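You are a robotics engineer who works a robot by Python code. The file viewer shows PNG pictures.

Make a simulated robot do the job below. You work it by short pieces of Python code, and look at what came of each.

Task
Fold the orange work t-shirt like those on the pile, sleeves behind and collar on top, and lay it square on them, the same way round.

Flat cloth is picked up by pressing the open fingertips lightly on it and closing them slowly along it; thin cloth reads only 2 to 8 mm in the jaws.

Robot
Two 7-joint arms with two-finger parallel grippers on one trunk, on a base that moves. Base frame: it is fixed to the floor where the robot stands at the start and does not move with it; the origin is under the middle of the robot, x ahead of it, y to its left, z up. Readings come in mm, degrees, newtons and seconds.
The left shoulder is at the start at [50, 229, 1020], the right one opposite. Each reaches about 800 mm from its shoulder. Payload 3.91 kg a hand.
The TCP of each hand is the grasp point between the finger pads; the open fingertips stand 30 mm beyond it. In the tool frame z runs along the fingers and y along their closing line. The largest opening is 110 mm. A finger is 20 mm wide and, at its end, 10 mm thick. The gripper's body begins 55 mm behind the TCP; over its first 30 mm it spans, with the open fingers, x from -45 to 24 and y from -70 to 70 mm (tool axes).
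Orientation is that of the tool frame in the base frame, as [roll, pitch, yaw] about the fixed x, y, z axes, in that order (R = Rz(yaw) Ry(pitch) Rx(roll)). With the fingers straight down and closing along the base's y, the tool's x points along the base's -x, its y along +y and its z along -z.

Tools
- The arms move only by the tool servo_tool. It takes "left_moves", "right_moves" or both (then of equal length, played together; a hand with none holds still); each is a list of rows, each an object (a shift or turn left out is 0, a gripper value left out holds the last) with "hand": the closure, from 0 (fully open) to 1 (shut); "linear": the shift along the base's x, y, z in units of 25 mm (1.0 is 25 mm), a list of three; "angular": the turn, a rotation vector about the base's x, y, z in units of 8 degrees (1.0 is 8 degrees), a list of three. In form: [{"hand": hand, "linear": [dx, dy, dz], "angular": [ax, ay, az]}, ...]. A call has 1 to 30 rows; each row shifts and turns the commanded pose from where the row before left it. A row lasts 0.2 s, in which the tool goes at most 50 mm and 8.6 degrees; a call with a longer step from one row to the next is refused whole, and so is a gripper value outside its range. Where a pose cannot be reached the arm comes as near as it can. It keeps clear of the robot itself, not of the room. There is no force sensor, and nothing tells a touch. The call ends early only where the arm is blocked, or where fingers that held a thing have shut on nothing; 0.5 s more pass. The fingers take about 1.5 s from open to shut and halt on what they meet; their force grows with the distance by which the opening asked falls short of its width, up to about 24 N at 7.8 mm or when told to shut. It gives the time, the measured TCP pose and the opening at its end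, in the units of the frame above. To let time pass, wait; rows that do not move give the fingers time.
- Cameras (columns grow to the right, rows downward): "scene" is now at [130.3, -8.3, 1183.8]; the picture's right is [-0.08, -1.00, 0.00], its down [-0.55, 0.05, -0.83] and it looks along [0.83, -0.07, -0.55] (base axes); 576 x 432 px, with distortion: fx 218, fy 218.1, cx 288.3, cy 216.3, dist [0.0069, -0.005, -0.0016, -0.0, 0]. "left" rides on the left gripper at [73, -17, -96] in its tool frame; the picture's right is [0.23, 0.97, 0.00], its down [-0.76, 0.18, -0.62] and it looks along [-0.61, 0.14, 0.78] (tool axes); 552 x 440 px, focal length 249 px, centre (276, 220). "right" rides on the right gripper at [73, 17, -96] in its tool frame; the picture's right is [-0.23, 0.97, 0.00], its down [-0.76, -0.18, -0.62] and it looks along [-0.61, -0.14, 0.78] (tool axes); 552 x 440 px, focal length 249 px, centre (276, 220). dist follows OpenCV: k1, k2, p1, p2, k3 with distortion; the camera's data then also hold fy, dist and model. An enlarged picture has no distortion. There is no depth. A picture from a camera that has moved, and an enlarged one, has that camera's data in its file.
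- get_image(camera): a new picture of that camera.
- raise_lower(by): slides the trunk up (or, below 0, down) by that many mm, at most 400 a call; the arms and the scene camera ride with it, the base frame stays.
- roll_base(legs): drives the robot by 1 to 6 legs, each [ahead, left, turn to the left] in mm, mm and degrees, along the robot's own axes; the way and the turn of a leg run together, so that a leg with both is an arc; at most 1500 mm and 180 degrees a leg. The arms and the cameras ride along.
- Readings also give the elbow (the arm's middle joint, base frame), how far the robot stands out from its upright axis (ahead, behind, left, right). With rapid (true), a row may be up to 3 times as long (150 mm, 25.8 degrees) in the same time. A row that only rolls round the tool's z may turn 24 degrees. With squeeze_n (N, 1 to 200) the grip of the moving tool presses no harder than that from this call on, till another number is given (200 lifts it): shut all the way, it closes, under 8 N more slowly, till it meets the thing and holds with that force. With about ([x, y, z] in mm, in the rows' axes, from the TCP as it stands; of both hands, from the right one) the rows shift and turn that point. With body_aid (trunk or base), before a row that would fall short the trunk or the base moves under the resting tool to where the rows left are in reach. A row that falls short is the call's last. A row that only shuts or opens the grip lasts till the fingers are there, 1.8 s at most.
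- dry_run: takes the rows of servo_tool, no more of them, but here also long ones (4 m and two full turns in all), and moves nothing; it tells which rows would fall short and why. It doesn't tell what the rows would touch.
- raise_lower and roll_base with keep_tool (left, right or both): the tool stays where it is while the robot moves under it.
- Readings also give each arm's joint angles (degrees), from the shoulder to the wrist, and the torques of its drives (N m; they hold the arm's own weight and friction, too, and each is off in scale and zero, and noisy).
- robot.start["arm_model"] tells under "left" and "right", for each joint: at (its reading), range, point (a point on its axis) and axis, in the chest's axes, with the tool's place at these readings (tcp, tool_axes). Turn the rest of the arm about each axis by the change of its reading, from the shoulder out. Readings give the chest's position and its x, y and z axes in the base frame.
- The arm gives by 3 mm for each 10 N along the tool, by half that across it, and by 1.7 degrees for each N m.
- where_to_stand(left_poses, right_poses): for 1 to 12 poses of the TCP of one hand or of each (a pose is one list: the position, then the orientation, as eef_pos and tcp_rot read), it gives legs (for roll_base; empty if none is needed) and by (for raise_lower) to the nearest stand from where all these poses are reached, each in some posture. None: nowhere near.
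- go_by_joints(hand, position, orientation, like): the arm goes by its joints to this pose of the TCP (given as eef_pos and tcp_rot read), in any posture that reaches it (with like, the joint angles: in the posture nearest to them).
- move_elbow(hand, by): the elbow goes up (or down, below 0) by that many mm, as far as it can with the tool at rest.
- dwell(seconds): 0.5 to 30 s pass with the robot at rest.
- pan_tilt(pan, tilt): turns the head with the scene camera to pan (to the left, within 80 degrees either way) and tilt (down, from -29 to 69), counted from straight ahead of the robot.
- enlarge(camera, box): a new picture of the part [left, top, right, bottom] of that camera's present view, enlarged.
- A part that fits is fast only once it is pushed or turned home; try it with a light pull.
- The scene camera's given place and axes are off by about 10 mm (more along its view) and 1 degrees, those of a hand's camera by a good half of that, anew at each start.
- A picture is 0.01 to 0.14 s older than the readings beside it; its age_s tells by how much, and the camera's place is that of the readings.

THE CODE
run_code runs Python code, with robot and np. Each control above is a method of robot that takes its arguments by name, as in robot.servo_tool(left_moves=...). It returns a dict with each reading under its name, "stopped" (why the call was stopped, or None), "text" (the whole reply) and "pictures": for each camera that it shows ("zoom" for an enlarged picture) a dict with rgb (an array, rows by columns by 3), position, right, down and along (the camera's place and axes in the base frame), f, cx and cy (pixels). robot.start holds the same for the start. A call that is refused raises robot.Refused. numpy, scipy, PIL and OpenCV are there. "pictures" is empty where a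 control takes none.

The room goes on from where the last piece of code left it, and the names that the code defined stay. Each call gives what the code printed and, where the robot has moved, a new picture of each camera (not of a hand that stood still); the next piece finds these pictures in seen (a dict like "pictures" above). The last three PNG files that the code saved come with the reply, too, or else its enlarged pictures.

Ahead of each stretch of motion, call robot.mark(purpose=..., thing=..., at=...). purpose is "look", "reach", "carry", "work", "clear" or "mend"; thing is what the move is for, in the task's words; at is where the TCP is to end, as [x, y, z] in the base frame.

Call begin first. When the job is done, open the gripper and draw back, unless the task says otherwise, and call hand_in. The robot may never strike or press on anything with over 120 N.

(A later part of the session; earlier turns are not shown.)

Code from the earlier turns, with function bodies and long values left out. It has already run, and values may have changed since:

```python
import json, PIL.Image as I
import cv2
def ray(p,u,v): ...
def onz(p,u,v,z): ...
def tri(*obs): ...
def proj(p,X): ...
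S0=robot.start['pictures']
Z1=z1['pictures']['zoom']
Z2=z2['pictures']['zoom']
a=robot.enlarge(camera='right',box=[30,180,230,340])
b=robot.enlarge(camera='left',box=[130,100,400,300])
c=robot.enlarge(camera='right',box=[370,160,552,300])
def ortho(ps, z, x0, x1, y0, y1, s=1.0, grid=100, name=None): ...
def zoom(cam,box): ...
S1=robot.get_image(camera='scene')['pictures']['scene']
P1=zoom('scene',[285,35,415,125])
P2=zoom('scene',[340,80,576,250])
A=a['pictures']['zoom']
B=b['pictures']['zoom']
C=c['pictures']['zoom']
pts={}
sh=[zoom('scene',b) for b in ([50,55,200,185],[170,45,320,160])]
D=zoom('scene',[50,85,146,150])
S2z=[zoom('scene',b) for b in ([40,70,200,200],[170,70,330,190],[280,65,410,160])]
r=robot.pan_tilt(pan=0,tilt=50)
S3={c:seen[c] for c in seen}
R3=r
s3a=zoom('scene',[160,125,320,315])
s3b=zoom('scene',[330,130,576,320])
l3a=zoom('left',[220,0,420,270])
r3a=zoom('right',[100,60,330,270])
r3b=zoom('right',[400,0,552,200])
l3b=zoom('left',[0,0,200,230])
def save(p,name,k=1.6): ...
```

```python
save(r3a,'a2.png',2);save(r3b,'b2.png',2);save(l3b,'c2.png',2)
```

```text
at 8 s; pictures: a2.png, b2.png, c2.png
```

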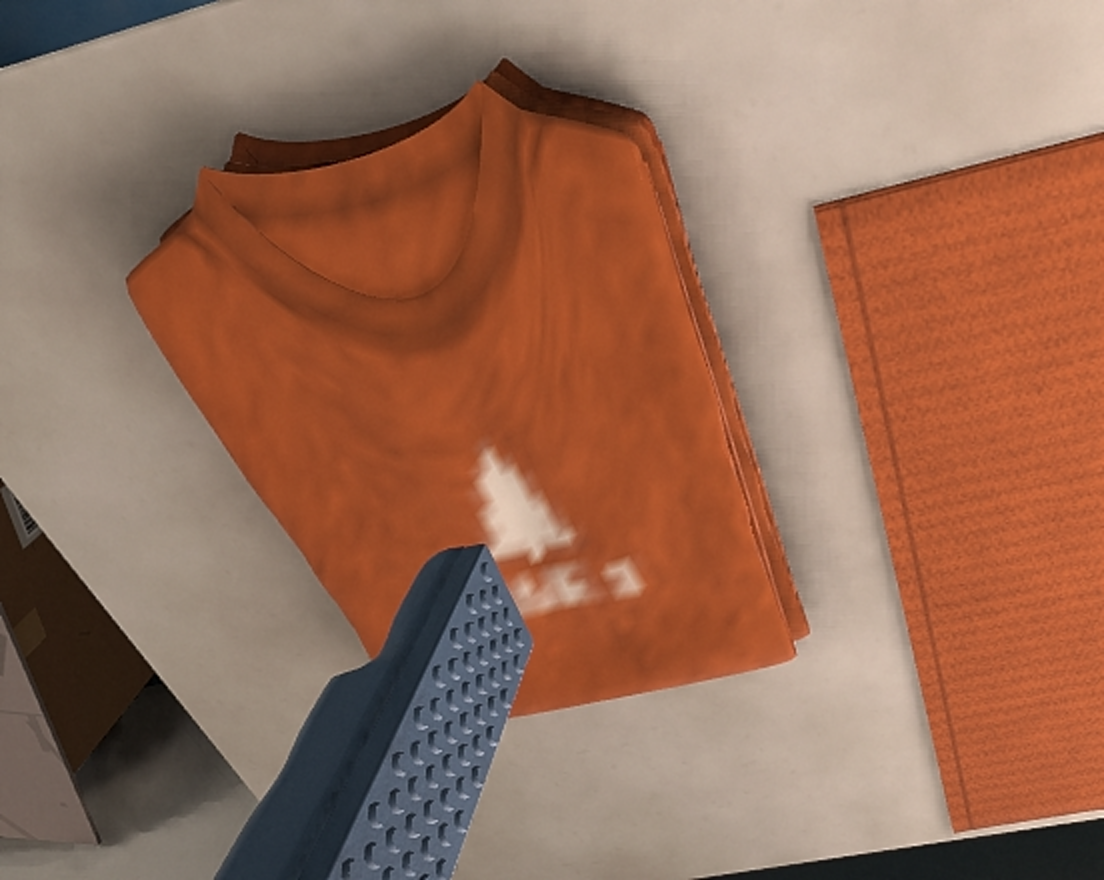

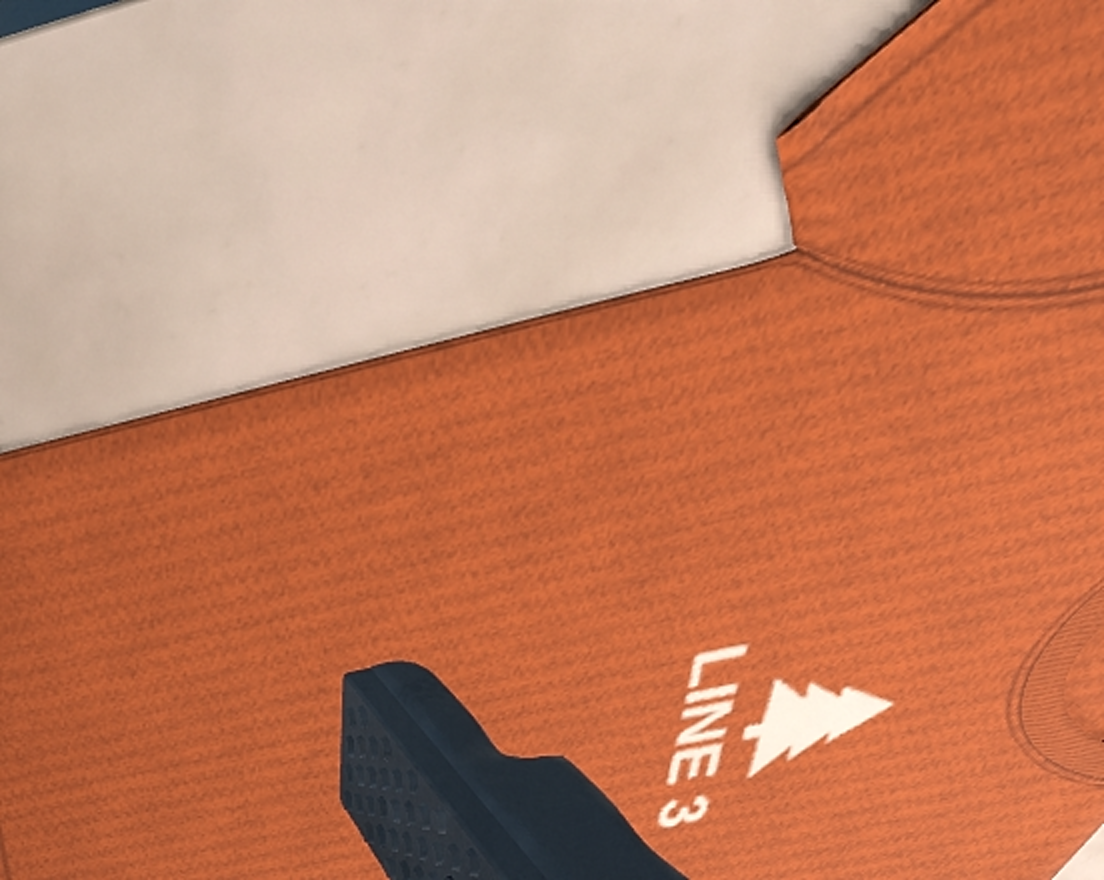

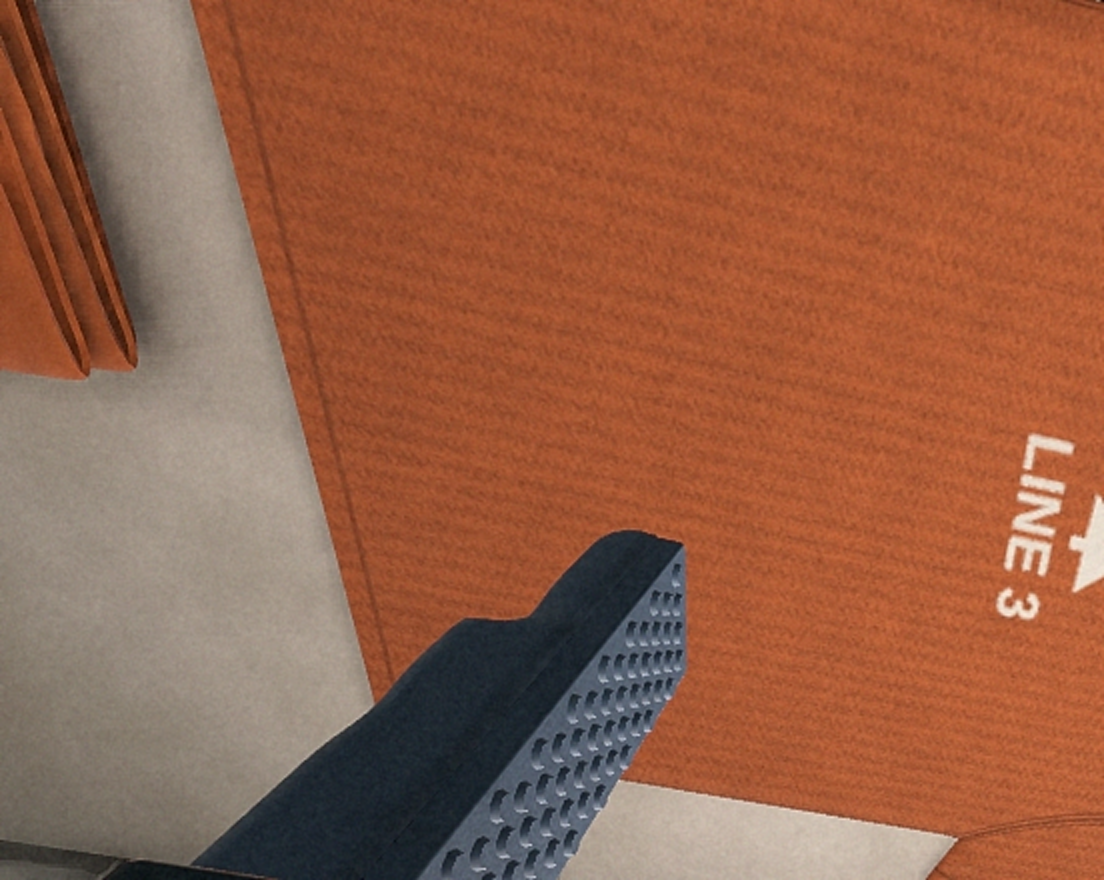

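```python
from scipy.optimize import least_squares
from scipy.spatial.transform import Rotation as Rot
OBS=[]
def add(cam,p,k,**pts):
    for n,(u,v) in pts.items(): OBS.append((cam,p,n,(u+0.5)/k-0.5,(v+0.5)/k-0.5))
add('scene',s3a,2,tree=(535,312),neckN=(260,392),neckF=(324,246),shN=(288,556),pitN=(661,607),pitF=(700,123),slF1=(592,45),slF2=(721,92),slN2=(686,680),slN1=(414,842),tFL=(362,31),Lc=(686,368),shF=(441,146),treeN=(624,342),treeF=(632,282))
add('scene',s3b,2,hemN=(373,573),hemF=(173,101),pnL=(743,704),pnR=(1016,696),pshR=(1095,619),pbL=(686,739),pbR=(950,737),pfL=(367,236),pshL=(568,612))
add('left',l3a,2,tree=(524,483),neckN=(795,432),neckF=(699,614),shN=(814,192),pitN=(467,4),pitF=(326,714),slF1=(417,830),slF2=(298,749),Lc=(386,369),shF=(577,722),treeN=(444,421),treeF=(423,505))
add('left',l3b,2,Lc=(1029,434),pitF=(958,837),pfL=(85,378))
add('right',r3a,2,hemN=(814,207),hemF=(954,832),pnL=(481,82),pnR=(201,167),pshR=(126,281),pbL=(504,58),pbR=(238,133),pfL=(795,657))
add('right',r3b,2,tree=(894,704),pitN=(796,248),slN2=(777,139),Lc=(696,653),treeN=(775,679),treeF=(748,778))
add('scene',S2z[0],1,tree=(401,272),neckN=(224,357),neckF=(230,275),tFL=(195,153),slF1=(376,128),slF2=(479,136),pitF=(471,155),pitN=(542,383),slN2=(569,404))
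add('scene',S2z[1],1,hemN=(479,303),hemF=(319,111),pitN=(93,413))
add('scene',S2z[2],1,hemN=(102,399),pnL=(305,386),pnR=(442,343),pshR=(473,293),pbL=(292,427),pbR=(428,386),pfL=(51,203),pshL=(208,368))
add('scene',P1,2,pnL=(690,612),pnR=(1008,535),pshR=(1077,432),pbL=(652,731),pbR=(970,656),hemN=(194,677),pshL=(450,575),pfL=(69,275))
add('scene',Z2,1,pnL=(362,311),pnR=(568,319),pbL=(333,353),pbR=(532,365),hemN=(93,269),pshL=(232,268),pfL=(66,119))
add('scene',Z1,1,hemN=(534,273),hemF=(418,142),tree=(154,179),neckN=(42,193),neckF=(66,159),slN2=(228,276),slN1=(113,311),pitN=(214,258),tFL=(77,107))
add('right',A,1,pnL=(307,149),pnR=(112,160),pshR=(51,210),pbL=(333,112),pbR=(147,118),hemN=(529,200))
add('right',C,1,slN1=(338,114),slN2=(91,225))
add('left',B,1,slN1=(213,100),shN=(270,288),tNL=(469,176))
add('scene',S3['scene'],1,tNL=(98.5,320.5))
add('right',S3['right'],1,tNR=(22,96))
add('scene',P2,2,tNR=(578,113))
names=sorted({o[2] for o in OBS}); cams=['scene','left','right']
def corr(p,e):
    Rm=np.stack([p['right'],p['down'],p['along']],1)
    R2=Rm@Rot.from_rotvec(np.radians(e[3:])).as_matrix()
    q=dict(p);q['position']=np.array(p['position'])+Rm@e[:3];q['right'],q['down'],q['along']=R2.T
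    return q
def solve():
    global names,E,PT
    names=sorted({o[2] for o in OBS})
    X0=np.array([tri(*[(o[1],o[3],o[4]) for o in OBS if o[2]==n])[0] for n in names])
    def res(x):
        E=x[:18].reshape(3,6);X=x[18:].reshape(-1,3);out=[]
        for cam,p,n,u,v in OBS:
            q=corr(p,E[cams.index(cam)]);Xn=X[names.index(n)]
            dist=np.linalg.norm(Xn-q['position'])
            sig=np.hypot(0.8,p['f']*0.8/dist)
            out+=list((proj(q,Xn)[0]-[u,v])/sig)
        out+=list((E/np.array([[7,7,10,.7,.7,.7],[4,4,5,.5,.5,.5],[4,4,5,.5,.5,.5]])).ravel())
        flat=[X[names.index(n),2] for n in ('tree','treeN','treeF','Lc','hemN','hemF','pitN','pitF','shN','shF')]
        out+=list((np.array(flat)-np.mean(flat))/1.5)
        return np.array(out)
    s=least_squares(res,np.r_[np.zeros(18),X0.ravel()],loss='soft_l1')
    E=dict(zip(cams,s.x[:18].reshape(3,6)));PT=dict(zip(names,s.x[18:].reshape(-1,3)))
    print('rms',np.sqrt(np.mean(s.fun**2)))
    for c in cams: print(c,E[c].round(2))
    return s
s=solve()
for n in names: print(n,PT[n].round(1))
f=s.fun[:2*len(OBS)].reshape(-1,2)
print([(o[0],o[2],ff.round(1)) for o,ff in zip(OBS,f) if np.abs(ff).max()>2])
```

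```text
rms 0.5441629205232348
scene [-8.76 -1.34 17.4   0.34  0.92 -0.32]
left [-2.98  2.69  3.41 -0.7   0.05  0.11]
right [ -5.38   2.09 -15.91  -0.2   -0.05  -0.41]
Lc [ 923.7 -149.7  802.3]
hemF [1153.  -605.9  802.1]
hemN [ 665.4 -519.8  801.7]
neckF [1108.9  117.3  799.4]
neckN [954.1 143.3 801. ]
pbL [ 541.6 -632.2  801.6]
pbR [ 515.8 -776.3  801.4]
pfL [ 904.6 -635.2  848.2]
pitF [1225.7 -197.2  802.2]
pitN [ 734.6 -111.9  800.9]
pnL [ 544.1 -636.8  840.4]
pnR [ 521.3 -781.5  841.4]
pshL [ 605.7 -582.2  842.7]
pshR [ 547.  -847.8  854.2]
shF [1226.6   32.2  802.3]
shN [810.9 105.8 802.3]
slF1 [1372.9 -107.9  804.7]
slF2 [1267.  -222.9  805.6]
slN1 [623.5  22.3 803.3]
slN2 [ 687.3 -122.1  802.3]
tFL [1447.2  115.9  798.9]
tNL [646.1 257.9 791.7]
tNR [  420.4 -1018.3   801.2]
tree [1000.8  -45.5  802. ]
treeF [1020.8 -119.4  802.1]
treeN [ 957.5 -108.3  802. ]
[]
at 8 s; pictures: none, as the robot has not moved
```

```python
def Rrpy(rpy): return Rot.from_euler('xyz',rpy,degrees=True).as_matrix()
FING=[]
def addf(cam,p,rd,k,pts):
    Rm=Rrpy(rd[cam+'_tcp_rot']);t=np.array(rd[cam+'_eef_pos'])
    for X,(u,v) in pts: FING.append((cam,p,t+Rm@np.array(X,float),(u+.5)/k-.5,(v+.5)/k-.5))
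addf('right',r3a,R3,2,[((10,-55,30),(485,544)),((-10,-55,30),(533,645))])
addf('right',r3b,R3,2,[((10,55,30),(343,675)),((-10,55,30),(340,800))])
addf('left',l3a,R3,2,[((10,-55,30),(93,463)),((-10,-55,30),(95,570)),((10,55,30),(752,604)),((-10,55,30),(705,690))])
for cam,p,X,u,v in FING: print(cam,proj(p,X)[0].round(1),(u,v), proj(corr(p,E[cam]),X)[0].round(1))
def stand(p):
    return 0 if (p is P1 or p is P2 or p is Z1 or p is Z2 or p is A or p is B or p is C or any(p is z for z in S2z)) else 1
def move0(q,b):
    Rz=Rot.from_euler('z',b[2],degrees=True).as_matrix();q=dict(q)
    q['position']=Rz@q['position']+np.r_[b[:2],0]
    for k in('right','down','along'): q[k]=Rz@q[k]
    return q
def solve(usef=True):
    global names,E,PT,BE
    names=sorted({o[2] for o in OBS})
    X0=np.array([tri(*[(o[1],o[3],o[4]) for o in OBS if o[2]==n])[0] for n in names])
    views=[]
    def vid(cam,p):
        key=(cam,tuple(np.round(np.array(p['position'])/5).astype(int)))
        for i,(c,pos) in enumerate(views):
            if c==cam and np.linalg.norm(pos-p['position'])<3: return i
        views.append((cam,np.array(p['position'])));return len(views)-1
    V=[vid(o[0],o[1]) for o in OBS];nv=len(views);ST=[stand(o[1]) for o in OBS]
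    def res(x):
        E=x[:18].reshape(3,6);b=x[18:21];dv=x[21:21+6*nv].reshape(-1,6);X=x[21+6*nv:].reshape(-1,3);out=[];cache={}
        for (cam,p,n,u,v),vi,st in zip(OBS,V,ST):
            if id(p) not in cache:
                q=corr(p,E[cams.index(cam)]+dv[vi])
                cache[id(p)]=move0(q,b) if st==0 else q
            q=cache[id(p)];Xn=X[names.index(n)]
            dist=np.linalg.norm(Xn-q['position'])
            sig=np.hypot(0.6,p['f']*0.5/dist)
            out+=list((proj(q,Xn)[0]-[u,v])/sig)
        if usef:
          for cam,p,Xf,u,v in FING:
            out+=list((proj(corr(p,E[cams.index(cam)]),Xf)[0]-[u,v])/(p['f']*1.0/140))
        out+=list((E/np.array([[6,6,12,.7,.7,.7],[4,4,6,.4,.4,.4],[4,4,6,.4,.4,.4]])).ravel())
        out+=list(b/[8,8,.4])
        out+=list((dv/np.array([[.5,.5,.5,.05,.05,.05] if c=='scene' else [2,2,2,.25,.25,.25] for c,_ in views])).ravel())
        flat=[X[names.index(n),2] for n in ('tree','treeN','treeF','Lc','hemN','hemF','pitN','pitF','shN','shF')]
        out+=list((np.array(flat)-np.mean(flat))/1.5)
        return np.array(out)
    s=least_squares(res,np.r_[np.zeros(21+6*nv),X0.ravel()],loss='soft_l1')
    E=dict(zip(cams,s.x[:18].reshape(3,6)));PT=dict(zip(names,s.x[21+6*nv:].reshape(-1,3)));BE=s.x[18:21]
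    cov=np.linalg.inv(s.jac.T@s.jac);i=21+6*nv+3*names.index('tree')
    print('rms',np.sqrt(np.mean(s.fun**2)),'base',BE.round(2),'sd tree',np.sqrt(np.diag(cov)[i:i+3]).round(1))
    for c in cams: print(c,E[c].round(2))
    for (c,pos),d in zip(views,s.x[21:21+6*nv].reshape(-1,6)):
        if c!='scene': print(c,pos.round(),d.round(2))
    return s
s=solve()
for n in names: print(n,PT[n].round(1))
```

```text
right [202.  273.5] (242.25, 271.75) [239.7 269.8]
right [232.1 328. ] (266.25, 322.25) [264.3 319.7]
right [153.1 330.8] (171.25, 337.25) [152.5 338.9]
right [152.8 401.7] (169.75, 399.75) [151.9 402.2]
left [ 44.7 240.7] (46.25, 231.25) [ 48.7 223.7]
left [ 45.3 294. ] (47.25, 284.75) [ 49.2 279.7]
left [358.5 307.6] (375.75, 301.75) [370.5 293.4]
left [335.1 350.5] (352.25, 344.75) [345.4 338. ]
rms 0.6063940389041075 base [-1.13  1.68 -0.03] sd tree [2.9 2.  3.2]
scene [-9.77  0.54 19.97  0.25  1.08 -0.19]
left [-3.4   0.46  7.1  -0.45 -0.05  0.1 ]
right [ -7.67   1.54 -10.97  -0.06  -0.14  -0.21]
left [ 757. -141. 1383.] [-0.21  0.65 -0.17 -0.11 -0.01  0.16]
right [ 536. -457. 1376.] [ 0.25 -1.04 -2.05  0.06  0.05 -0.06]
right [ 293. -296. 1195.] [ 1.22 -0.28 -2.16  0.    0.   -0.  ]
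left [ 451.   55. 1203.] [-0.5   1.52  1.42 -0.08 -0.01 -0.11]
Lc [ 923.3 -150.7  797.5]
hemF [1150.4 -607.9  797.3]
hemN [ 663.9 -521.   796.5]
neckF [1109.1  115.8  794.6]
neckN [954.6 142.4 796.4]
pbL [ 539.5 -633.5  796.4]
pbR [ 513.1 -778.   796.2]
pfL [ 902.9 -637.2  843. ]
pitF [1224.8 -199.2  797.4]
pitN [ 734.1 -112.1  796.2]
pnL [ 542.1 -638.1  835.3]
pnR [ 518.7 -783.3  836.2]
pshL [ 604.2 -583.7  837.5]
pshR [ 544.3 -849.8  849.1]
shF [1226.3   30.   797.6]
shN [811.2 105.4 797.6]
slF1 [1372.  -110.4  799.7]
slF2 [1266.1 -225.1  800.6]
slN1 [623.8  22.4 799.4]
slN2 [ 686.9 -122.3  798. ]
tFL [1444.4  112.7  794.9]
tNL [645.4 256.  789.5]
tNR [  416.6 -1020.6   795.8]
tree [1000.7  -46.6  797.2]
treeF [1020.5 -120.8  797.2]
treeN [ 957.2 -109.3  797.1]
at 8 s; pictures: none, as the robot has not moved
```

```python
def cc(cam,p): return corr(p,E[cam])
hemC=(PT['hemN']+PT['hemF'])/2;neckC=(PT['neckN']+PT['neckF'])/2
Lv=(neckC-hemC);Lv[2]=0;LEN=np.linalg.norm(Lv);Lv/=LEN;Dv=np.array([Lv[1],-Lv[0],0]);Zv=np.array([0,0,1.])
ANG=np.degrees(np.arctan2(Dv[1],Dv[0]));O=hemC*[1,1,0]
def W(d,l,z): return O+d*Dv+l*Lv+z*Zv     # shirt frame -> base
def T(X): X=np.array(X,float);return np.array([(X-O)@Dv,(X-O)@Lv,X[2]])
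print(ANG,LEN)
for n in names: print(n,T(PT[n]).round(1))
print('robot',T(R3['chest position']).round(1))
def orthoT(ps,z,d0,d1,l0,l1,s=1.0,grid=50,name=None):
    Wd=int((l1-l0)*s);H=int((d1-d0)*s)
    uu,vv=np.meshgrid(np.arange(Wd),np.arange(H))
    X=O+np.outer(d1-vv.ravel()/s,Dv)+np.outer(l1-uu.ravel()/s,Lv)+z*Zv
    out=np.zeros((H,Wd,3),np.uint8)
    for p in ps:
        q=proj(p,X).reshape(H,Wd,2).astype(np.float32)
        front=((X-p['position'])@p['along']).reshape(H,Wd)>0
        im=cv2.remap(p['rgb'],q[...,0],q[...,1],cv2.INTER_CUBIC);h,w=p['rgb'].shape[:2]
        m=(q[...,0]>=1)&(q[...,0]<w-2)&(q[...,1]>=1)&(q[...,1]<h-2)&front
        out[m]=im[m]
    ov=out.copy()
    for x in range(int(np.ceil(d0/grid))*grid,int(d1)+1,grid):
        v=int(round((d1-x)*s));cv2.line(ov,(0,v),(Wd,v),(0,255,255),1)
        for im in(out,ov): cv2.putText(im,str(x),(2,v-2),0,0.4,(0,0,255),1)
    for y in range(int(np.ceil(l0/grid))*grid,int(l1)+1,grid):
        u=int(round((l1-y)*s));cv2.line(ov,(u,0),(u,H),(0,255,255),1)
        for im in(out,ov): cv2.putText(im,str(y),(u+2,H-4),0,0.4,(0,0,255),1)
    out=cv2.addWeighted(out,0.72,ov,0.28,0)
    if name: I.fromarray(out).save(name)
    return out
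orthoT([cc('scene',p) for p in (S3['scene'],s3a,s3b)],797,-450,450,-100,850,1.1,name='o1.png')
orthoT([cc('scene',p) for p in (s3b,)],843,-450,50,-500,0,2,name='o2.png')
orthoT([cc('right',p) for p in (r3a,)],843,-450,50,-500,0,2,name='o3.png');
```

```text
-10.191714428297836 704.7111749571629
Lc [-57.4 410.1 797.5]
hemF [2.471e+02 3.000e-01 7.973e+02]
hemN [-2.471e+02 -3.000e-01  7.965e+02]
neckF [ 78.4 705.3 794.6]
neckN [-78.4 704.1 796.4]
pbL [-349.7 -133.   796.4]
pbR [-350.1 -279.9  796.2]
pfL [  8.7 -72.3 843. ]
pitF [248.  415.7 797.4]
pitN [-250.3  414.6  796.2]
pnL [-346.3 -137.1  835.3]
pnR [-343.6 -284.2  836.2]
pshL [-294.7  -72.5  837.5]
pshR [-306.7 -345.   849.1]
shF [208.9 641.6 797.6]
shN [-213.   642.3  797.6]
slF1 [377.2 529.1 799.7]
slF2 [293.2 397.5 800.6]
slN1 [-382.7  527.5  799.4]
slN2 [-295.1  396.2  798. ]
tFL [409.  761.5 794.9]
tNL [-402.8  761.2  789.5]
tNR [-402.1 -535.8  795.8]
tree [4.000e-01 5.262e+02 7.972e+02]
treeF [ 33.  456.8 797.2]
treeN [-31.3 456.8 797.1]
robot [-674.3  338.1 1199.8]
at 8 s; pictures: o1.png, o2.png, o3.png
```

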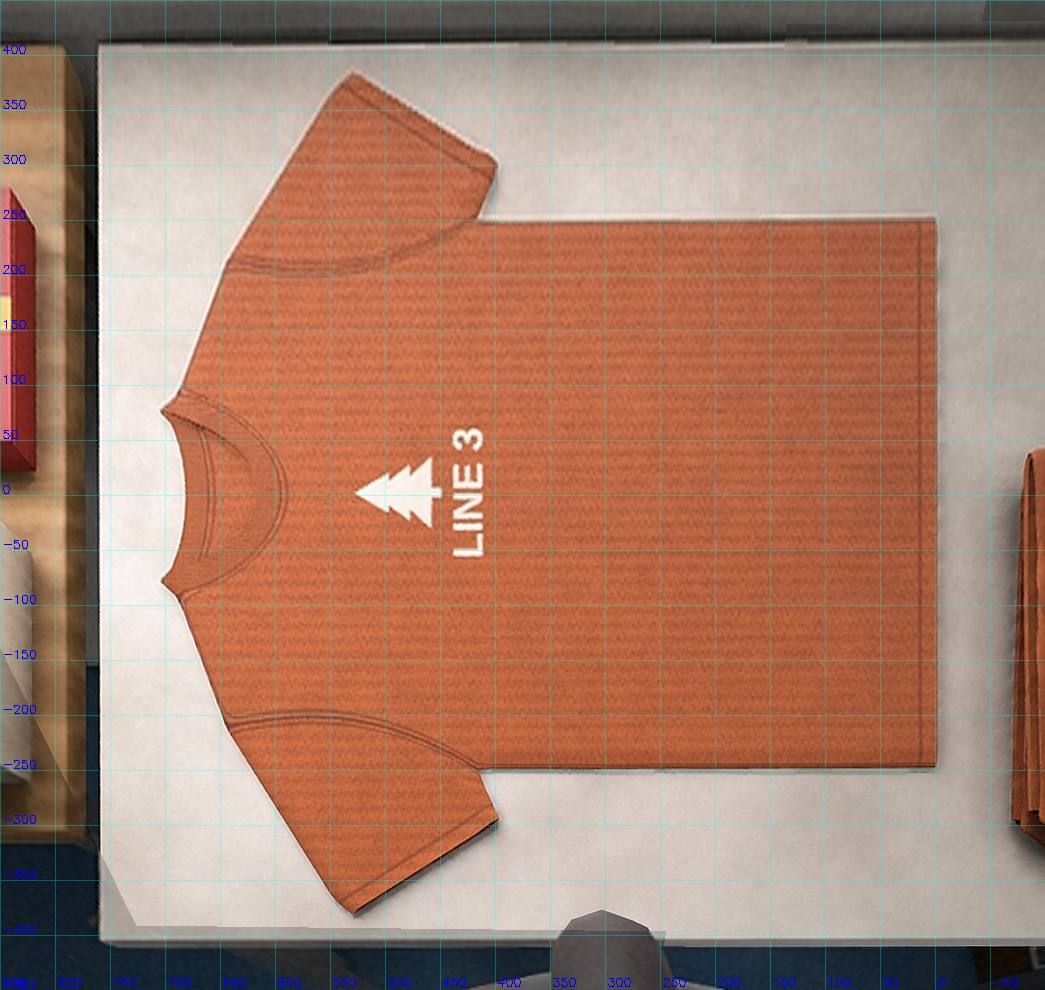

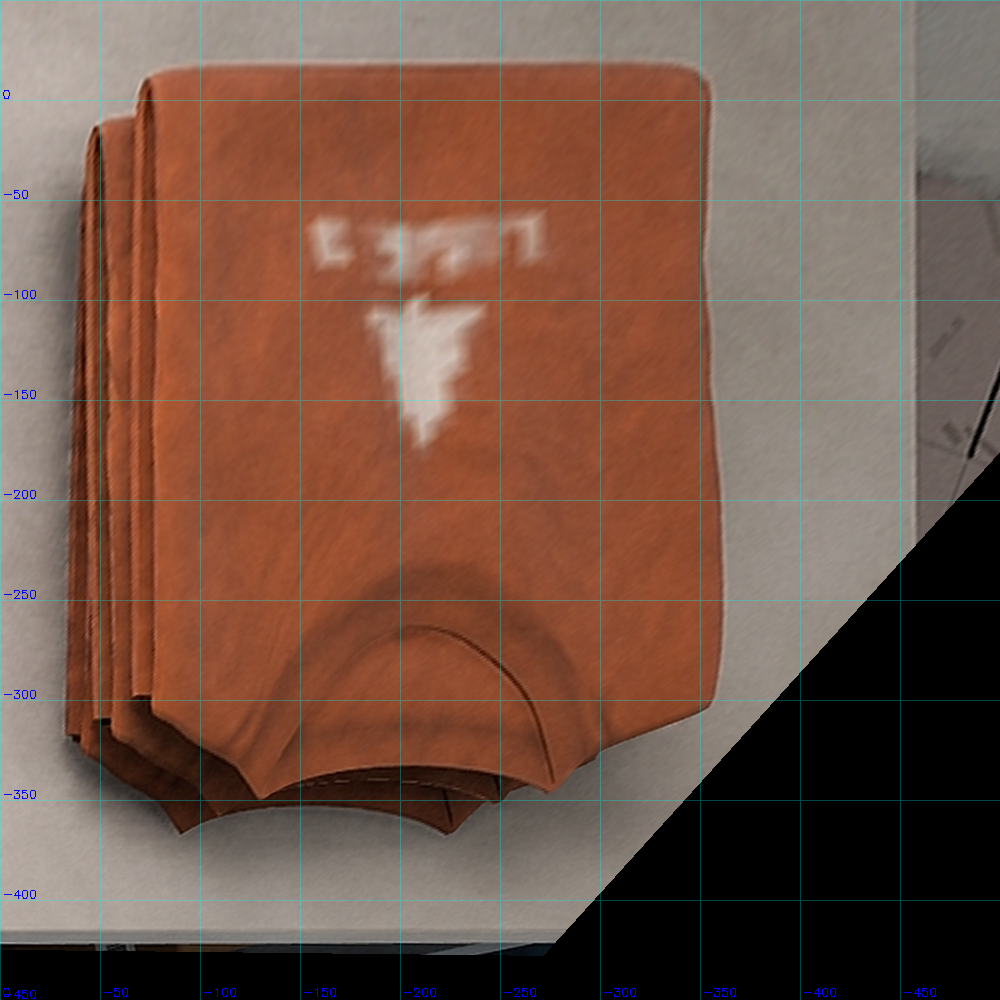

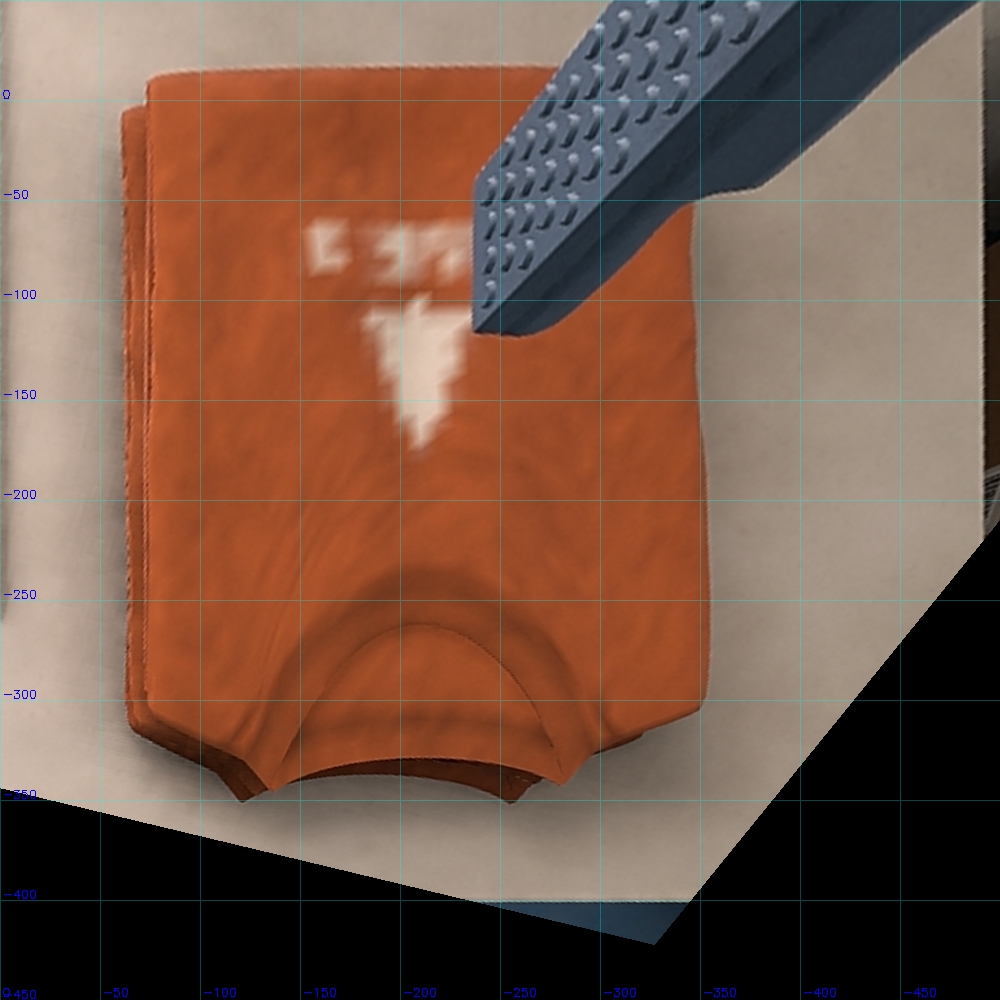

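```python
def Rtool(xdir,tilt_axis=None,tilt=0):
    x=np.array(xdir,float);x/=np.linalg.norm(x);z=np.array([0,0,-1.]);Rm=np.stack([x,np.cross(z,x),z],1)
    if tilt: Rm=Rot.from_rotvec(np.radians(tilt)*np.array(tilt_axis)).as_matrix()@Rm
    return Rm
def pose(rd,h): return np.array(rd[h+'_eef_pos'],float),Rrpy(rd[h+'_tcp_rot'])
def rows_from(p0,R0,ps,Rs,hands=None):
    rows=[]
    for i,(p,Rm) in enumerate(zip(ps,Rs)):
        row={'linear':[float(v) for v in (p-p0)/25],'angular':[float(v) for v in np.degrees(Rot.from_matrix(Rm@R0.T).as_rotvec())/8]}
        if hands is not None and hands[i] is not None: row['hand']=float(np.clip(hands[i],0,1))
        rows.append(row);p0,R0=p,Rm
    return rows
def ease(n,a=0.25):
    t=(np.arange(n)+.5)/n;v=np.minimum(1,np.minimum(t,1-t)/a);return np.cumsum(v)/v.sum()
def hv(w): return 1-w/110
def show(rd,hs=('left','right')):
    for h in hs:
        p,Rm=pose(rd,h);print(h,'T',T(p).round(1),'rot',rd[h+'_tcp_rot'],'w',rd[h+'_grip_width'],'q',rd[h+'_joint angles'],'tau',rd[h+'_joint torques'],'elb',T(rd[h+'_elbow']).round())
    print('t',rd['t'],'stopped',rd['stopped'],'chest',T(rd['chest position']).round(1),rd['stands out'])
SG=-141;LL=645;LR=22
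RL=Rtool(Lv);RR=Rtool(-Lv)
cur=R3
def approach(h,goal,Rg,turn,n):
    p0,R0=pose(cur,h);s=ease(n,0.15)
    Rend=Rot.from_rotvec([0,0,np.radians(turn)]).as_matrix()@R0
    rem=Rot.from_matrix(Rg@Rend.T).as_rotvec()
    ps=[];Rs=[]
    for t in s:
        th=1-(1-t)**1.5
        p=p0+(goal-p0)*np.array([th,th,t]);ps.append(p)
        Rs.append(Rot.from_rotvec(rem*t).as_matrix()@Rot.from_rotvec([0,0,np.radians(turn)*t]).as_matrix()@R0)
    return rows_from(p0,R0,ps,Rs,[hv(110-50*t) for t in s])
n=22
rl=approach('left',W(SG,LL,880),RL,270,n);rr=approach('right',W(SG,LR,880),RR,-270,n)
print(max(np.linalg.norm(r['linear'])*25 for r in rl+rr),max(np.linalg.norm(r['angular'])*8 for r in rl+rr))
d=robot.dry_run(left_moves=rl,right_moves=rr)
print(d['text'])
```

```text
28.27519814193331 14.439293010717076
right hand would fall short: row 19, 20, 21, 22 (row 19: joint 1, 2 at its end (1 is at the shoulder); short by 11.0 mm and 7.0 degrees; another posture of the arm reaches the last pose; with body_aid the robot looks for a place from which the rows are in reach)
at 8 s; pictures: scene
```

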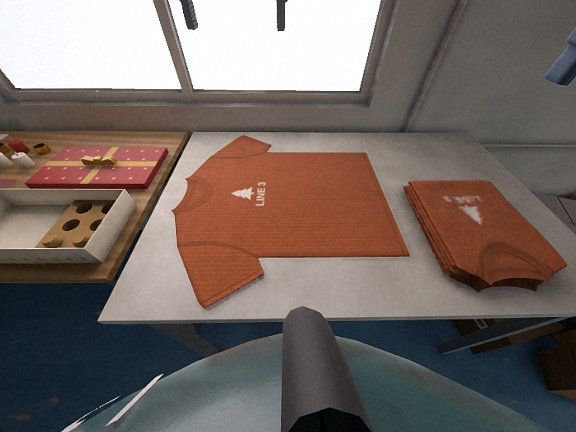

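```python
AM=robot.start['arm_model']
def fk(h,q):
    m=AM[h];Rm=np.eye(3);t=np.zeros(3);pts=[]
    for i in range(7):
        a=np.array(m['axis'][i]);a=a/np.linalg.norm(a);p=np.array(m['point'][i]);pts.append(Rm@p+t)
        Ri=Rot.from_rotvec(a*np.radians(q[i]-m['at'][i])).as_matrix()
        t=t+Rm@(p-Ri@p);Rm=Rm@Ri
    return Rm@np.array(m['tcp'])+t,Rm@np.array(m['tool_axes']).T,pts
def chest(rd): return np.array(rd['chest position'],float),np.array(rd['chest axes'],float).T
c0,Rc=chest(cur)
for h in('left','right'):
    p,Rm,_=fk(h,cur[h+'_joint angles']);print(c0+Rc@p,cur[h+'_eef_pos'],Rot.from_matrix(Rc@Rm).as_euler('xyz',degrees=True))
def ik(h,p,Rm,q0,ch=None,wq=0.02,qpref=None):
    c0,Rc=ch if ch is not None else chest(cur)
    pl=Rc.T@(p-c0);Rl=Rc.T@Rm;rg=np.array(AM[h]['range']);qpref=np.array(q0 if qpref is None else qpref,float)
    def res(q):
        pp,RR_,_=fk(h,q);return np.r_[pp-pl,3*np.degrees(Rot.from_matrix(RR_@Rl.T).as_rotvec()),wq*(q-qpref)]
    s=least_squares(res,np.clip(q0,rg[:,0]+2.1,rg[:,1]-2.1),bounds=(rg[:,0]+2,rg[:,1]-2))
    return s.x,np.linalg.norm(s.fun[:6]),c0+Rc@fk(h,s.x)[2][3]
for h,l,Rg in(('left',LL,RL),('right',LR,RR)):
  for q0 in ([60,20,-30,70,0,80,80],[80,40,-80,70,-30,80,80],[100,30,-110,70,-30,80,80],[60,20,30,70,0,80,80]):
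    for d_,z in((SG,828),(SG,1340),(-330,830)):
        q,e,el=ik(h,W(d_,l,z),Rg,q0);print(h,d_,z,q.round(),round(e,2),T(el).round())
    print()
```

```text
[ 830.56647014 -137.22545654 1286.32073209] [830.3, -137.4, 1286.4] [-179.94905576   -0.43108822  169.42097688]
[ 604.75809223 -488.53567981 1279.04581517] [604.6, -488.6, 1278.8] [-179.95785356   -0.37178163  169.22681714]
left -141 828 [  64.   43.  -80.   70. -105.   76.  118.] 0.02 [-406.  763. 1097.]
left -141 1340 [ 136.   23. -128.   38.  -51.  113.   99.] 0.06 [-411.  672. 1401.]
left -330 830 [  30.   67.  -56.  117. -119.   79.  136.] 0.04 [-544.  845. 1087.]

left -141 828 [  80.   42. -110.   71.  -88.   63.  119.] 0.02 [-384.  760. 1153.]
left -141 1340 [ 136.   23. -128.   38.  -51.  113.   99.] 0.04 [-411.  672. 1401.]
left -330 830 [  63.   70.  -95.  117. -114.   68.  142.] 0.03 [-512.  851. 1141.]

left -141 828 [  96.   33. -142.   71.  -63.   48.  115.] 0.02 [-356.  724. 1213.]
left -141 1340 [ 136.   23. -129.   38.  -51.  113.   99.] 0.01 [-411.  672. 1401.]
left -330 830 [  86.   67. -123.  117. -110.   59.  146.] 0.04 [-487.  845. 1180.]

left -141 828 [ 52. -21.  58.  71. 128.  91.  51.] 0.03 [-385.  470. 1025.]
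left -141 1340 [132.  -9. 115.  38.  51. 113.  63.] 0.04 [-389.  534. 1401.]
left -330 830 [ 11. -21.  32. 117. 154. 113.  49.] 1.96 [-549.  465.  916.]

right -141 828 [  64.   43.  -81.   69. -105.   75.  116.] 0.02 [-409.  -89. 1098.]
right -141 1340 [ 136.   22. -131.   36.  -50.  113.   97.] 0.07 [-412.    6. 1401.]
right -330 830 [  30.   67.  -56.  116. -119.   79.  135.] 0.03 [-550. -171. 1089.]

right -141 828 [  81.   42. -110.   69.  -87.   63.  118.] 0.02 [-387.  -85. 1153.]
right -141 1340 [ 136.   22. -131.   36.  -50.  113.   97.] 0.05 [-412.    6. 1401.]
right -330 830 [  63.   70.  -95.  116. -113.   67.  140.] 0.03 [-519. -177. 1143.]

right -141 828 [  96.   33. -141.   69.  -63.   48.  113.] 0.02 [-360.  -52. 1211.]
right -141 1340 [ 136.   22. -131.   36.  -50.  113.   97.] 0.02 [-412.    6. 1401.]
right -330 830 [  87.   67. -123.  116. -109.   59.  144.] 0.04 [-494. -172. 1182.]

right -141 828 [ 54. -21.  61.  69. 126.  89.  50.] 0.03 [-381.  202. 1033.]
right -141 1340 [132.  -8. 116.  36.  50. 113.  63.] 0.05 [-390.  131. 1401.]
right -330 830 [ 13. -21.  34. 116. 153. 113.  47.] 0.79 [-543.  209.  918.]
at 8 s; pictures: none, as the robot has not moved
```

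```python
qR,e,_=ik('right',W(SG,LR,920),RR,[85,40,-105,69,-80,70,115]);print(qR.round(),e)
q0=np.array(cur['right_joint angles'])
for t in np.linspace(0,1,11):
    p,Rm,pts=fk('right',q0+(qR-q0)*t);print(round(t,1),T(c0+Rc@p).round(),'z',(Rc@Rm)[:,2].round(2),'elb',T(c0+Rc@pts[3]).round())
rl=approach('left',W(SG,LL,900),RL,270,22)
print(robot.dry_run(left_moves=rl)['text'])
```

```text
[  90.   47. -108.   78.  -86.   73.  120.] 0.0036539977854133775
0.0 [-311.   21. 1279.] z [-0.01  0.   -1.  ] elb [-573. -113. 1411.]
0.1 [-311.  -56. 1264.] z [ 0.09  0.08 -0.99] elb [-608. -145. 1378.]
0.2 [-315. -116. 1226.] z [ 0.17  0.16 -0.97] elb [-631. -171. 1335.]
0.3 [-313. -154. 1171.] z [ 0.21  0.25 -0.95] elb [-638. -189. 1287.]
0.4 [-302. -164. 1108.] z [ 0.23  0.32 -0.92] elb [-629. -199. 1240.]
0.5 [-281. -149. 1046.] z [ 0.21  0.39 -0.9 ] elb [-606. -201. 1199.]
0.6 [-254. -114.  993.] z [ 0.16  0.42 -0.89] elb [-570. -195. 1169.]
0.7 [-226.  -70.  954.] z [ 0.09  0.41 -0.91] elb [-526. -182. 1152.]
0.8 [-198.  -26.  928.] z [ 0.03  0.34 -0.94] elb [-480. -161. 1151.]
0.9 [-171.    7.  916.] z [-0.01  0.2  -0.98] elb [-437. -135. 1166.]
1.0 [-141.   22.  920.] z [-0.  0. -1.] elb [-400. -105. 1195.]
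every row is in reach
at 8 s; pictures: scene
```

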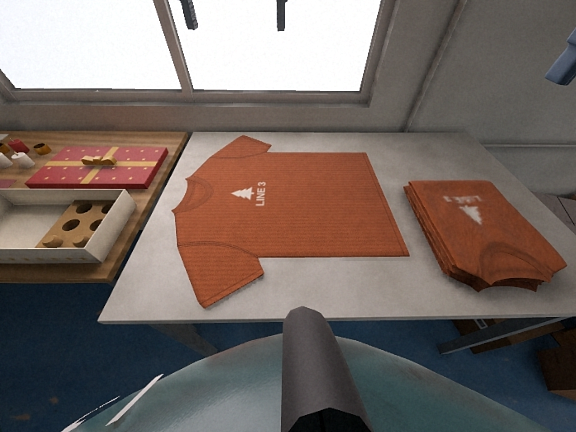

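```python
def rpy(Rm): return [float(v) for v in Rot.from_matrix(Rm).as_euler('xyz',degrees=True)]
def L3(p): return [float(round(v,1)) for v in p]
robot.mark(purpose='reach',thing='hem of the orange t-shirt',at=L3(W(SG,LR,920)))
r=robot.go_by_joints(hand='right',position=L3(W(SG,LR,920)),orientation=rpy(RR),like=[float(v) for v in qR])
robot.mark(purpose='reach',thing='shoulder of the orange t-shirt',at=L3(W(SG,LL,920)))
r=robot.go_by_joints(hand='left',position=L3(W(SG,LL,920)),orientation=rpy(RL),like=[float(v) for v in qR])
cur=r;show(r)
```

```text
left T [-140.9  644.6  920.2] rot [179.8, 0.2, 79.9] w 109.9 q [89.9, 47.2, -106.2, 79.1, -86.9, 73.8, 121.8] tau [12.72, -0.54, 6.02, -0.19, -0.04, 0.02, -0.05] elb [-397.  780. 1192.]
right T [-140.5   21.7  919.9] rot [-180.0, 0.1, -100.2] w 109.9 q [89.2, 47.0, -105.3, 77.5, -86.9, 74.4, 119.9] tau [13.91, 0.32, 6.19, -0.41, 0.0, -0.02, -0.03] elb [-401. -106. 1189.]
t 19.5 stopped None chest [-674.6  337.8 1197.6] [610.0, 300.0, 510.0, 510.0]
at 20 s; pictures: scene, right, left
```

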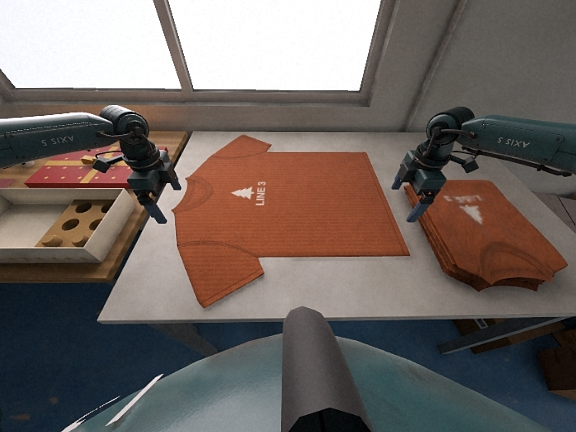

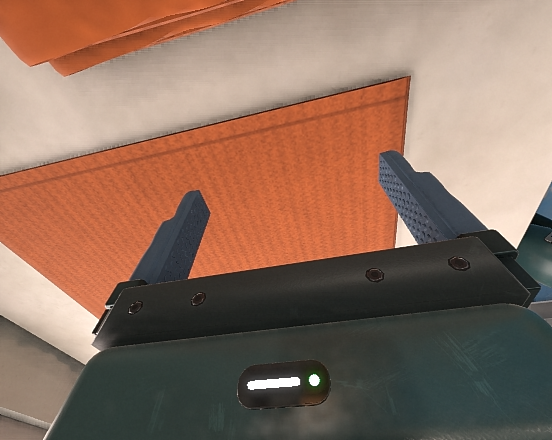

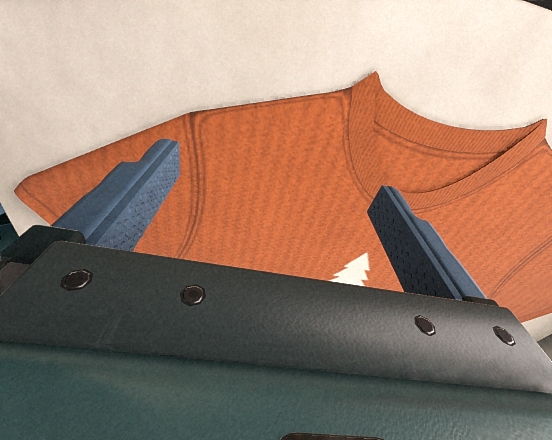

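```python
S4=dict(seen);R4=cur
l4a=zoom('left',[170,50,400,200]);l4b=zoom('left',[300,90,552,300]);r4a=zoom('right',[300,40,480,200])
save(l4a,'a.png',2);save(l4b,'b.png',2);save(r4a,'c.png',2)
for n,p,cam in(('neckN',l4a,'left'),('shN',l4a,'left'),('tree',l4b,'left'),('neckF',l4b,'left'),('hemN',r4a,'right')):
    print(n,(proj(cc(cam,p),PT[n])[0]*2+.5).round())
```

```text
neckN [1013.  142.]
shN [102. 350.]
tree [338. 660.]
neckF [1111.   91.]
hemN [655. 192.]
at 20 s; pictures: a.png, b.png, c.png
```

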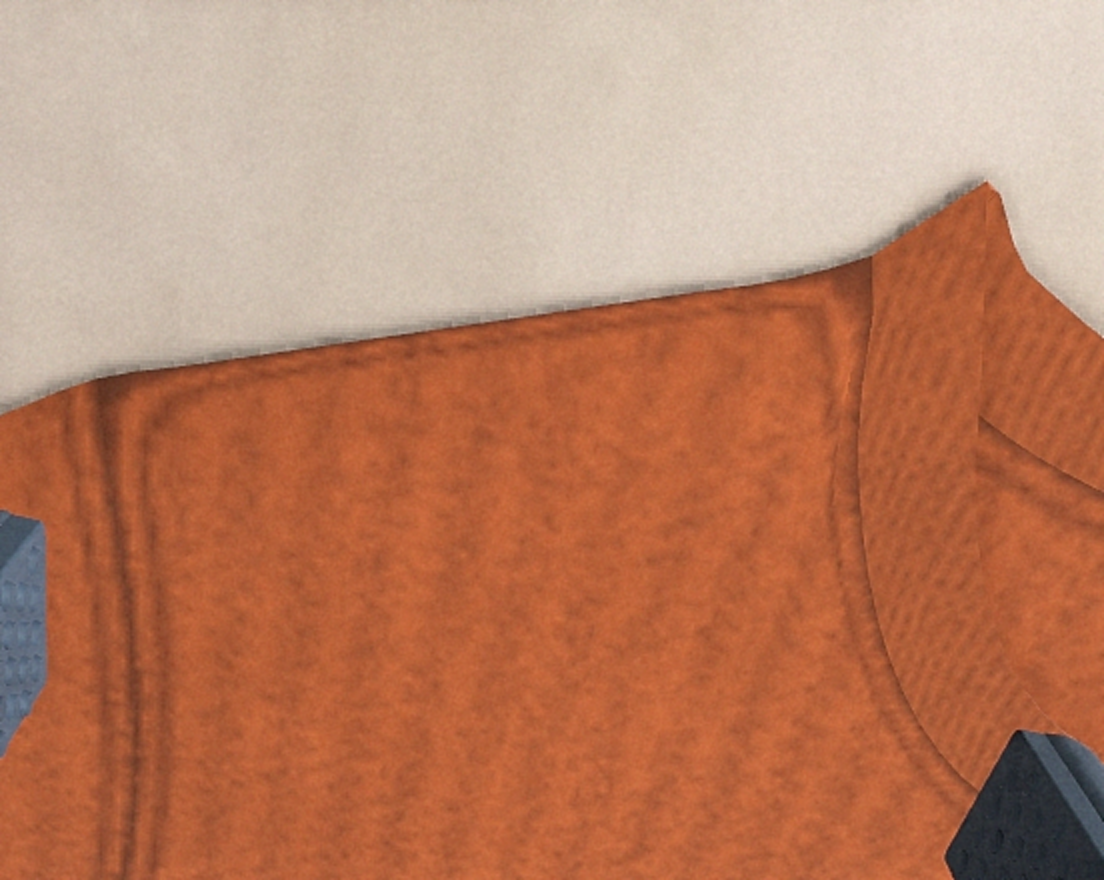

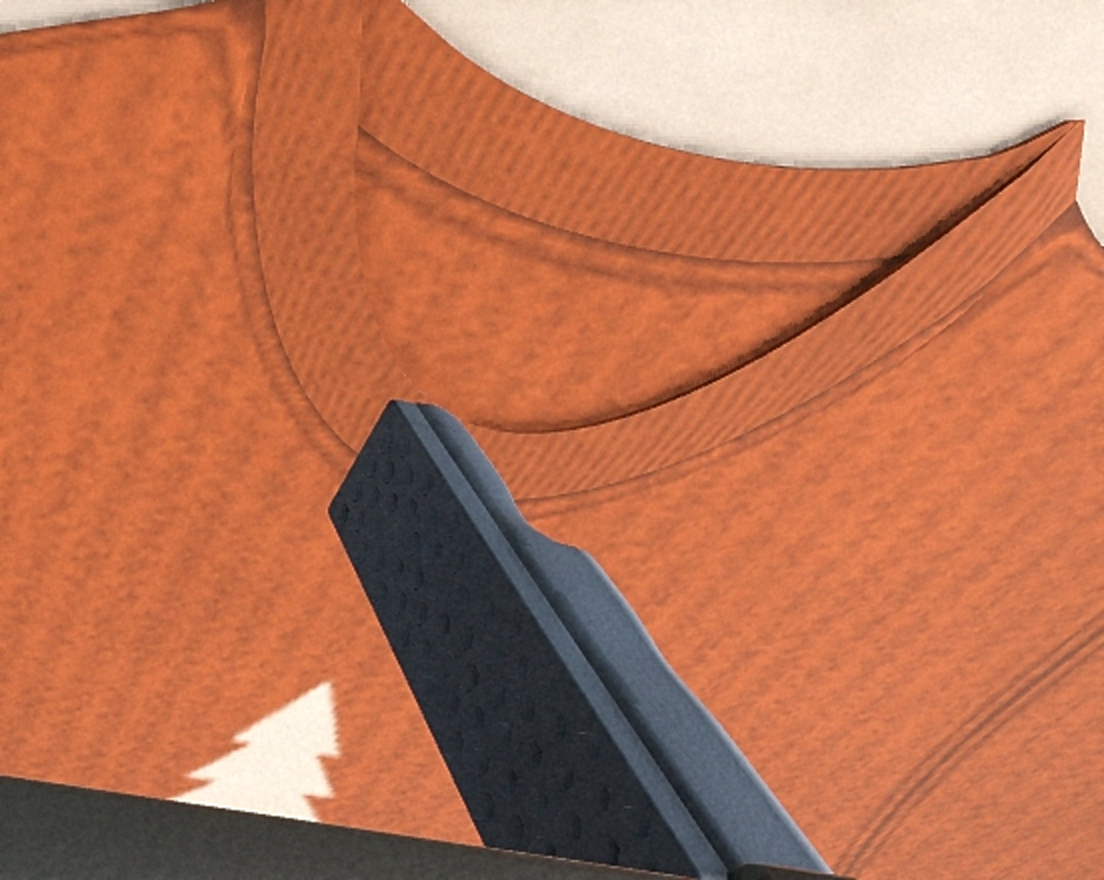

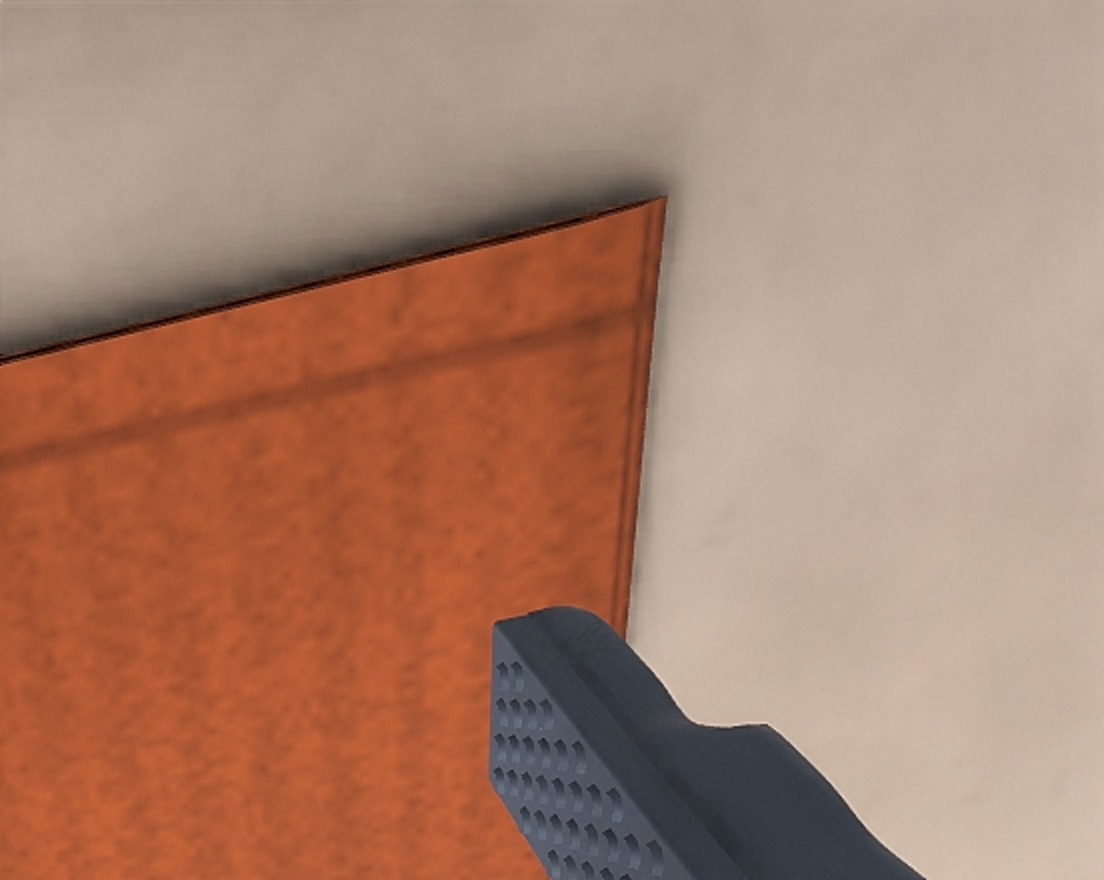

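```python
add('left',l4a,2,neckN=(990,182),shN=(92,380))
add('left',l4b,2,tree=(331,682),neckF=(1082,120))
add('right',r4a,2,hemN=(667,196))
add('left',S4['left'],1,slN1=(14,190))
s=solve()
for n in ('hemN','hemF','neckN','neckF','shN','tree','pitN','pnL','pfL','pshR'): print(n,T(PT[n]).round(1))
sl=zoom('scene',[130,170,200,235]);sr=zoom('scene',[375,170,445,235])
for p,h,nm in((sl,'left','a.png'),(sr,'right','b.png')):
    t,Rm=pose(cur,h);im=cv2.resize(p['rgb'],None,fx=2,fy=2,interpolation=cv2.INTER_CUBIC)
    for x in(-10,10):
        for y in(-65,-55,55,65):
            u,v=proj(cc('scene',p),t+Rm@[x,y,30])[0]*2+.5;cv2.circle(im,(int(u),int(v)),3,(0,255,0),-1)
    I.fromarray(im).save(nm)
```

```text
rms 0.6044137627143676 base [-0.07  1.35 -0.04] sd tree [1.8 1.5 2.2]
scene [-9.42  0.17 19.8   0.26  1.14 -0.22]
left [-3.16  1.24  6.95 -0.13 -0.13  0.08]
right [ -7.5    1.53 -11.26  -0.06  -0.19  -0.25]
left [ 757. -141. 1383.] [-0.67  0.73 -0.01 -0.2   0.01  0.12]
right [ 536. -457. 1376.] [ 0.21 -1.14 -2.46  0.07  0.06 -0.07]
right [ 293. -296. 1195.] [ 1.42 -0.54 -2.74  0.   -0.02 -0.01]
left [ 451.   55. 1203.] [-0.54  1.92  1.29 -0.13 -0.02 -0.11]
left [ 879.  170. 1016.] [ 0.28 -0.71 -0.79  0.28 -0.04  0.02]
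right [ 743. -586. 1016.] [ 0.06 -0.19 -0.14  0.01  0.01 -0.  ]
hemN [-2.481e+02 -4.000e-01  7.986e+02]
hemF [2.442e+02 2.000e-01 7.995e+02]
neckN [-80.5 701.3 798.5]
neckF [ 74.5 702.  797. ]
shN [-214.7  640.3  799.5]
tree [ -1.8 524.1 799.6]
pitN [-251.6  413.2  798.3]
pnL [-347.  -136.8  837.3]
pfL [  6.9 -72.4 845. ]
pshR [-307.5 -344.3  851.3]
at 20 s; pictures: a.png, b.png
```

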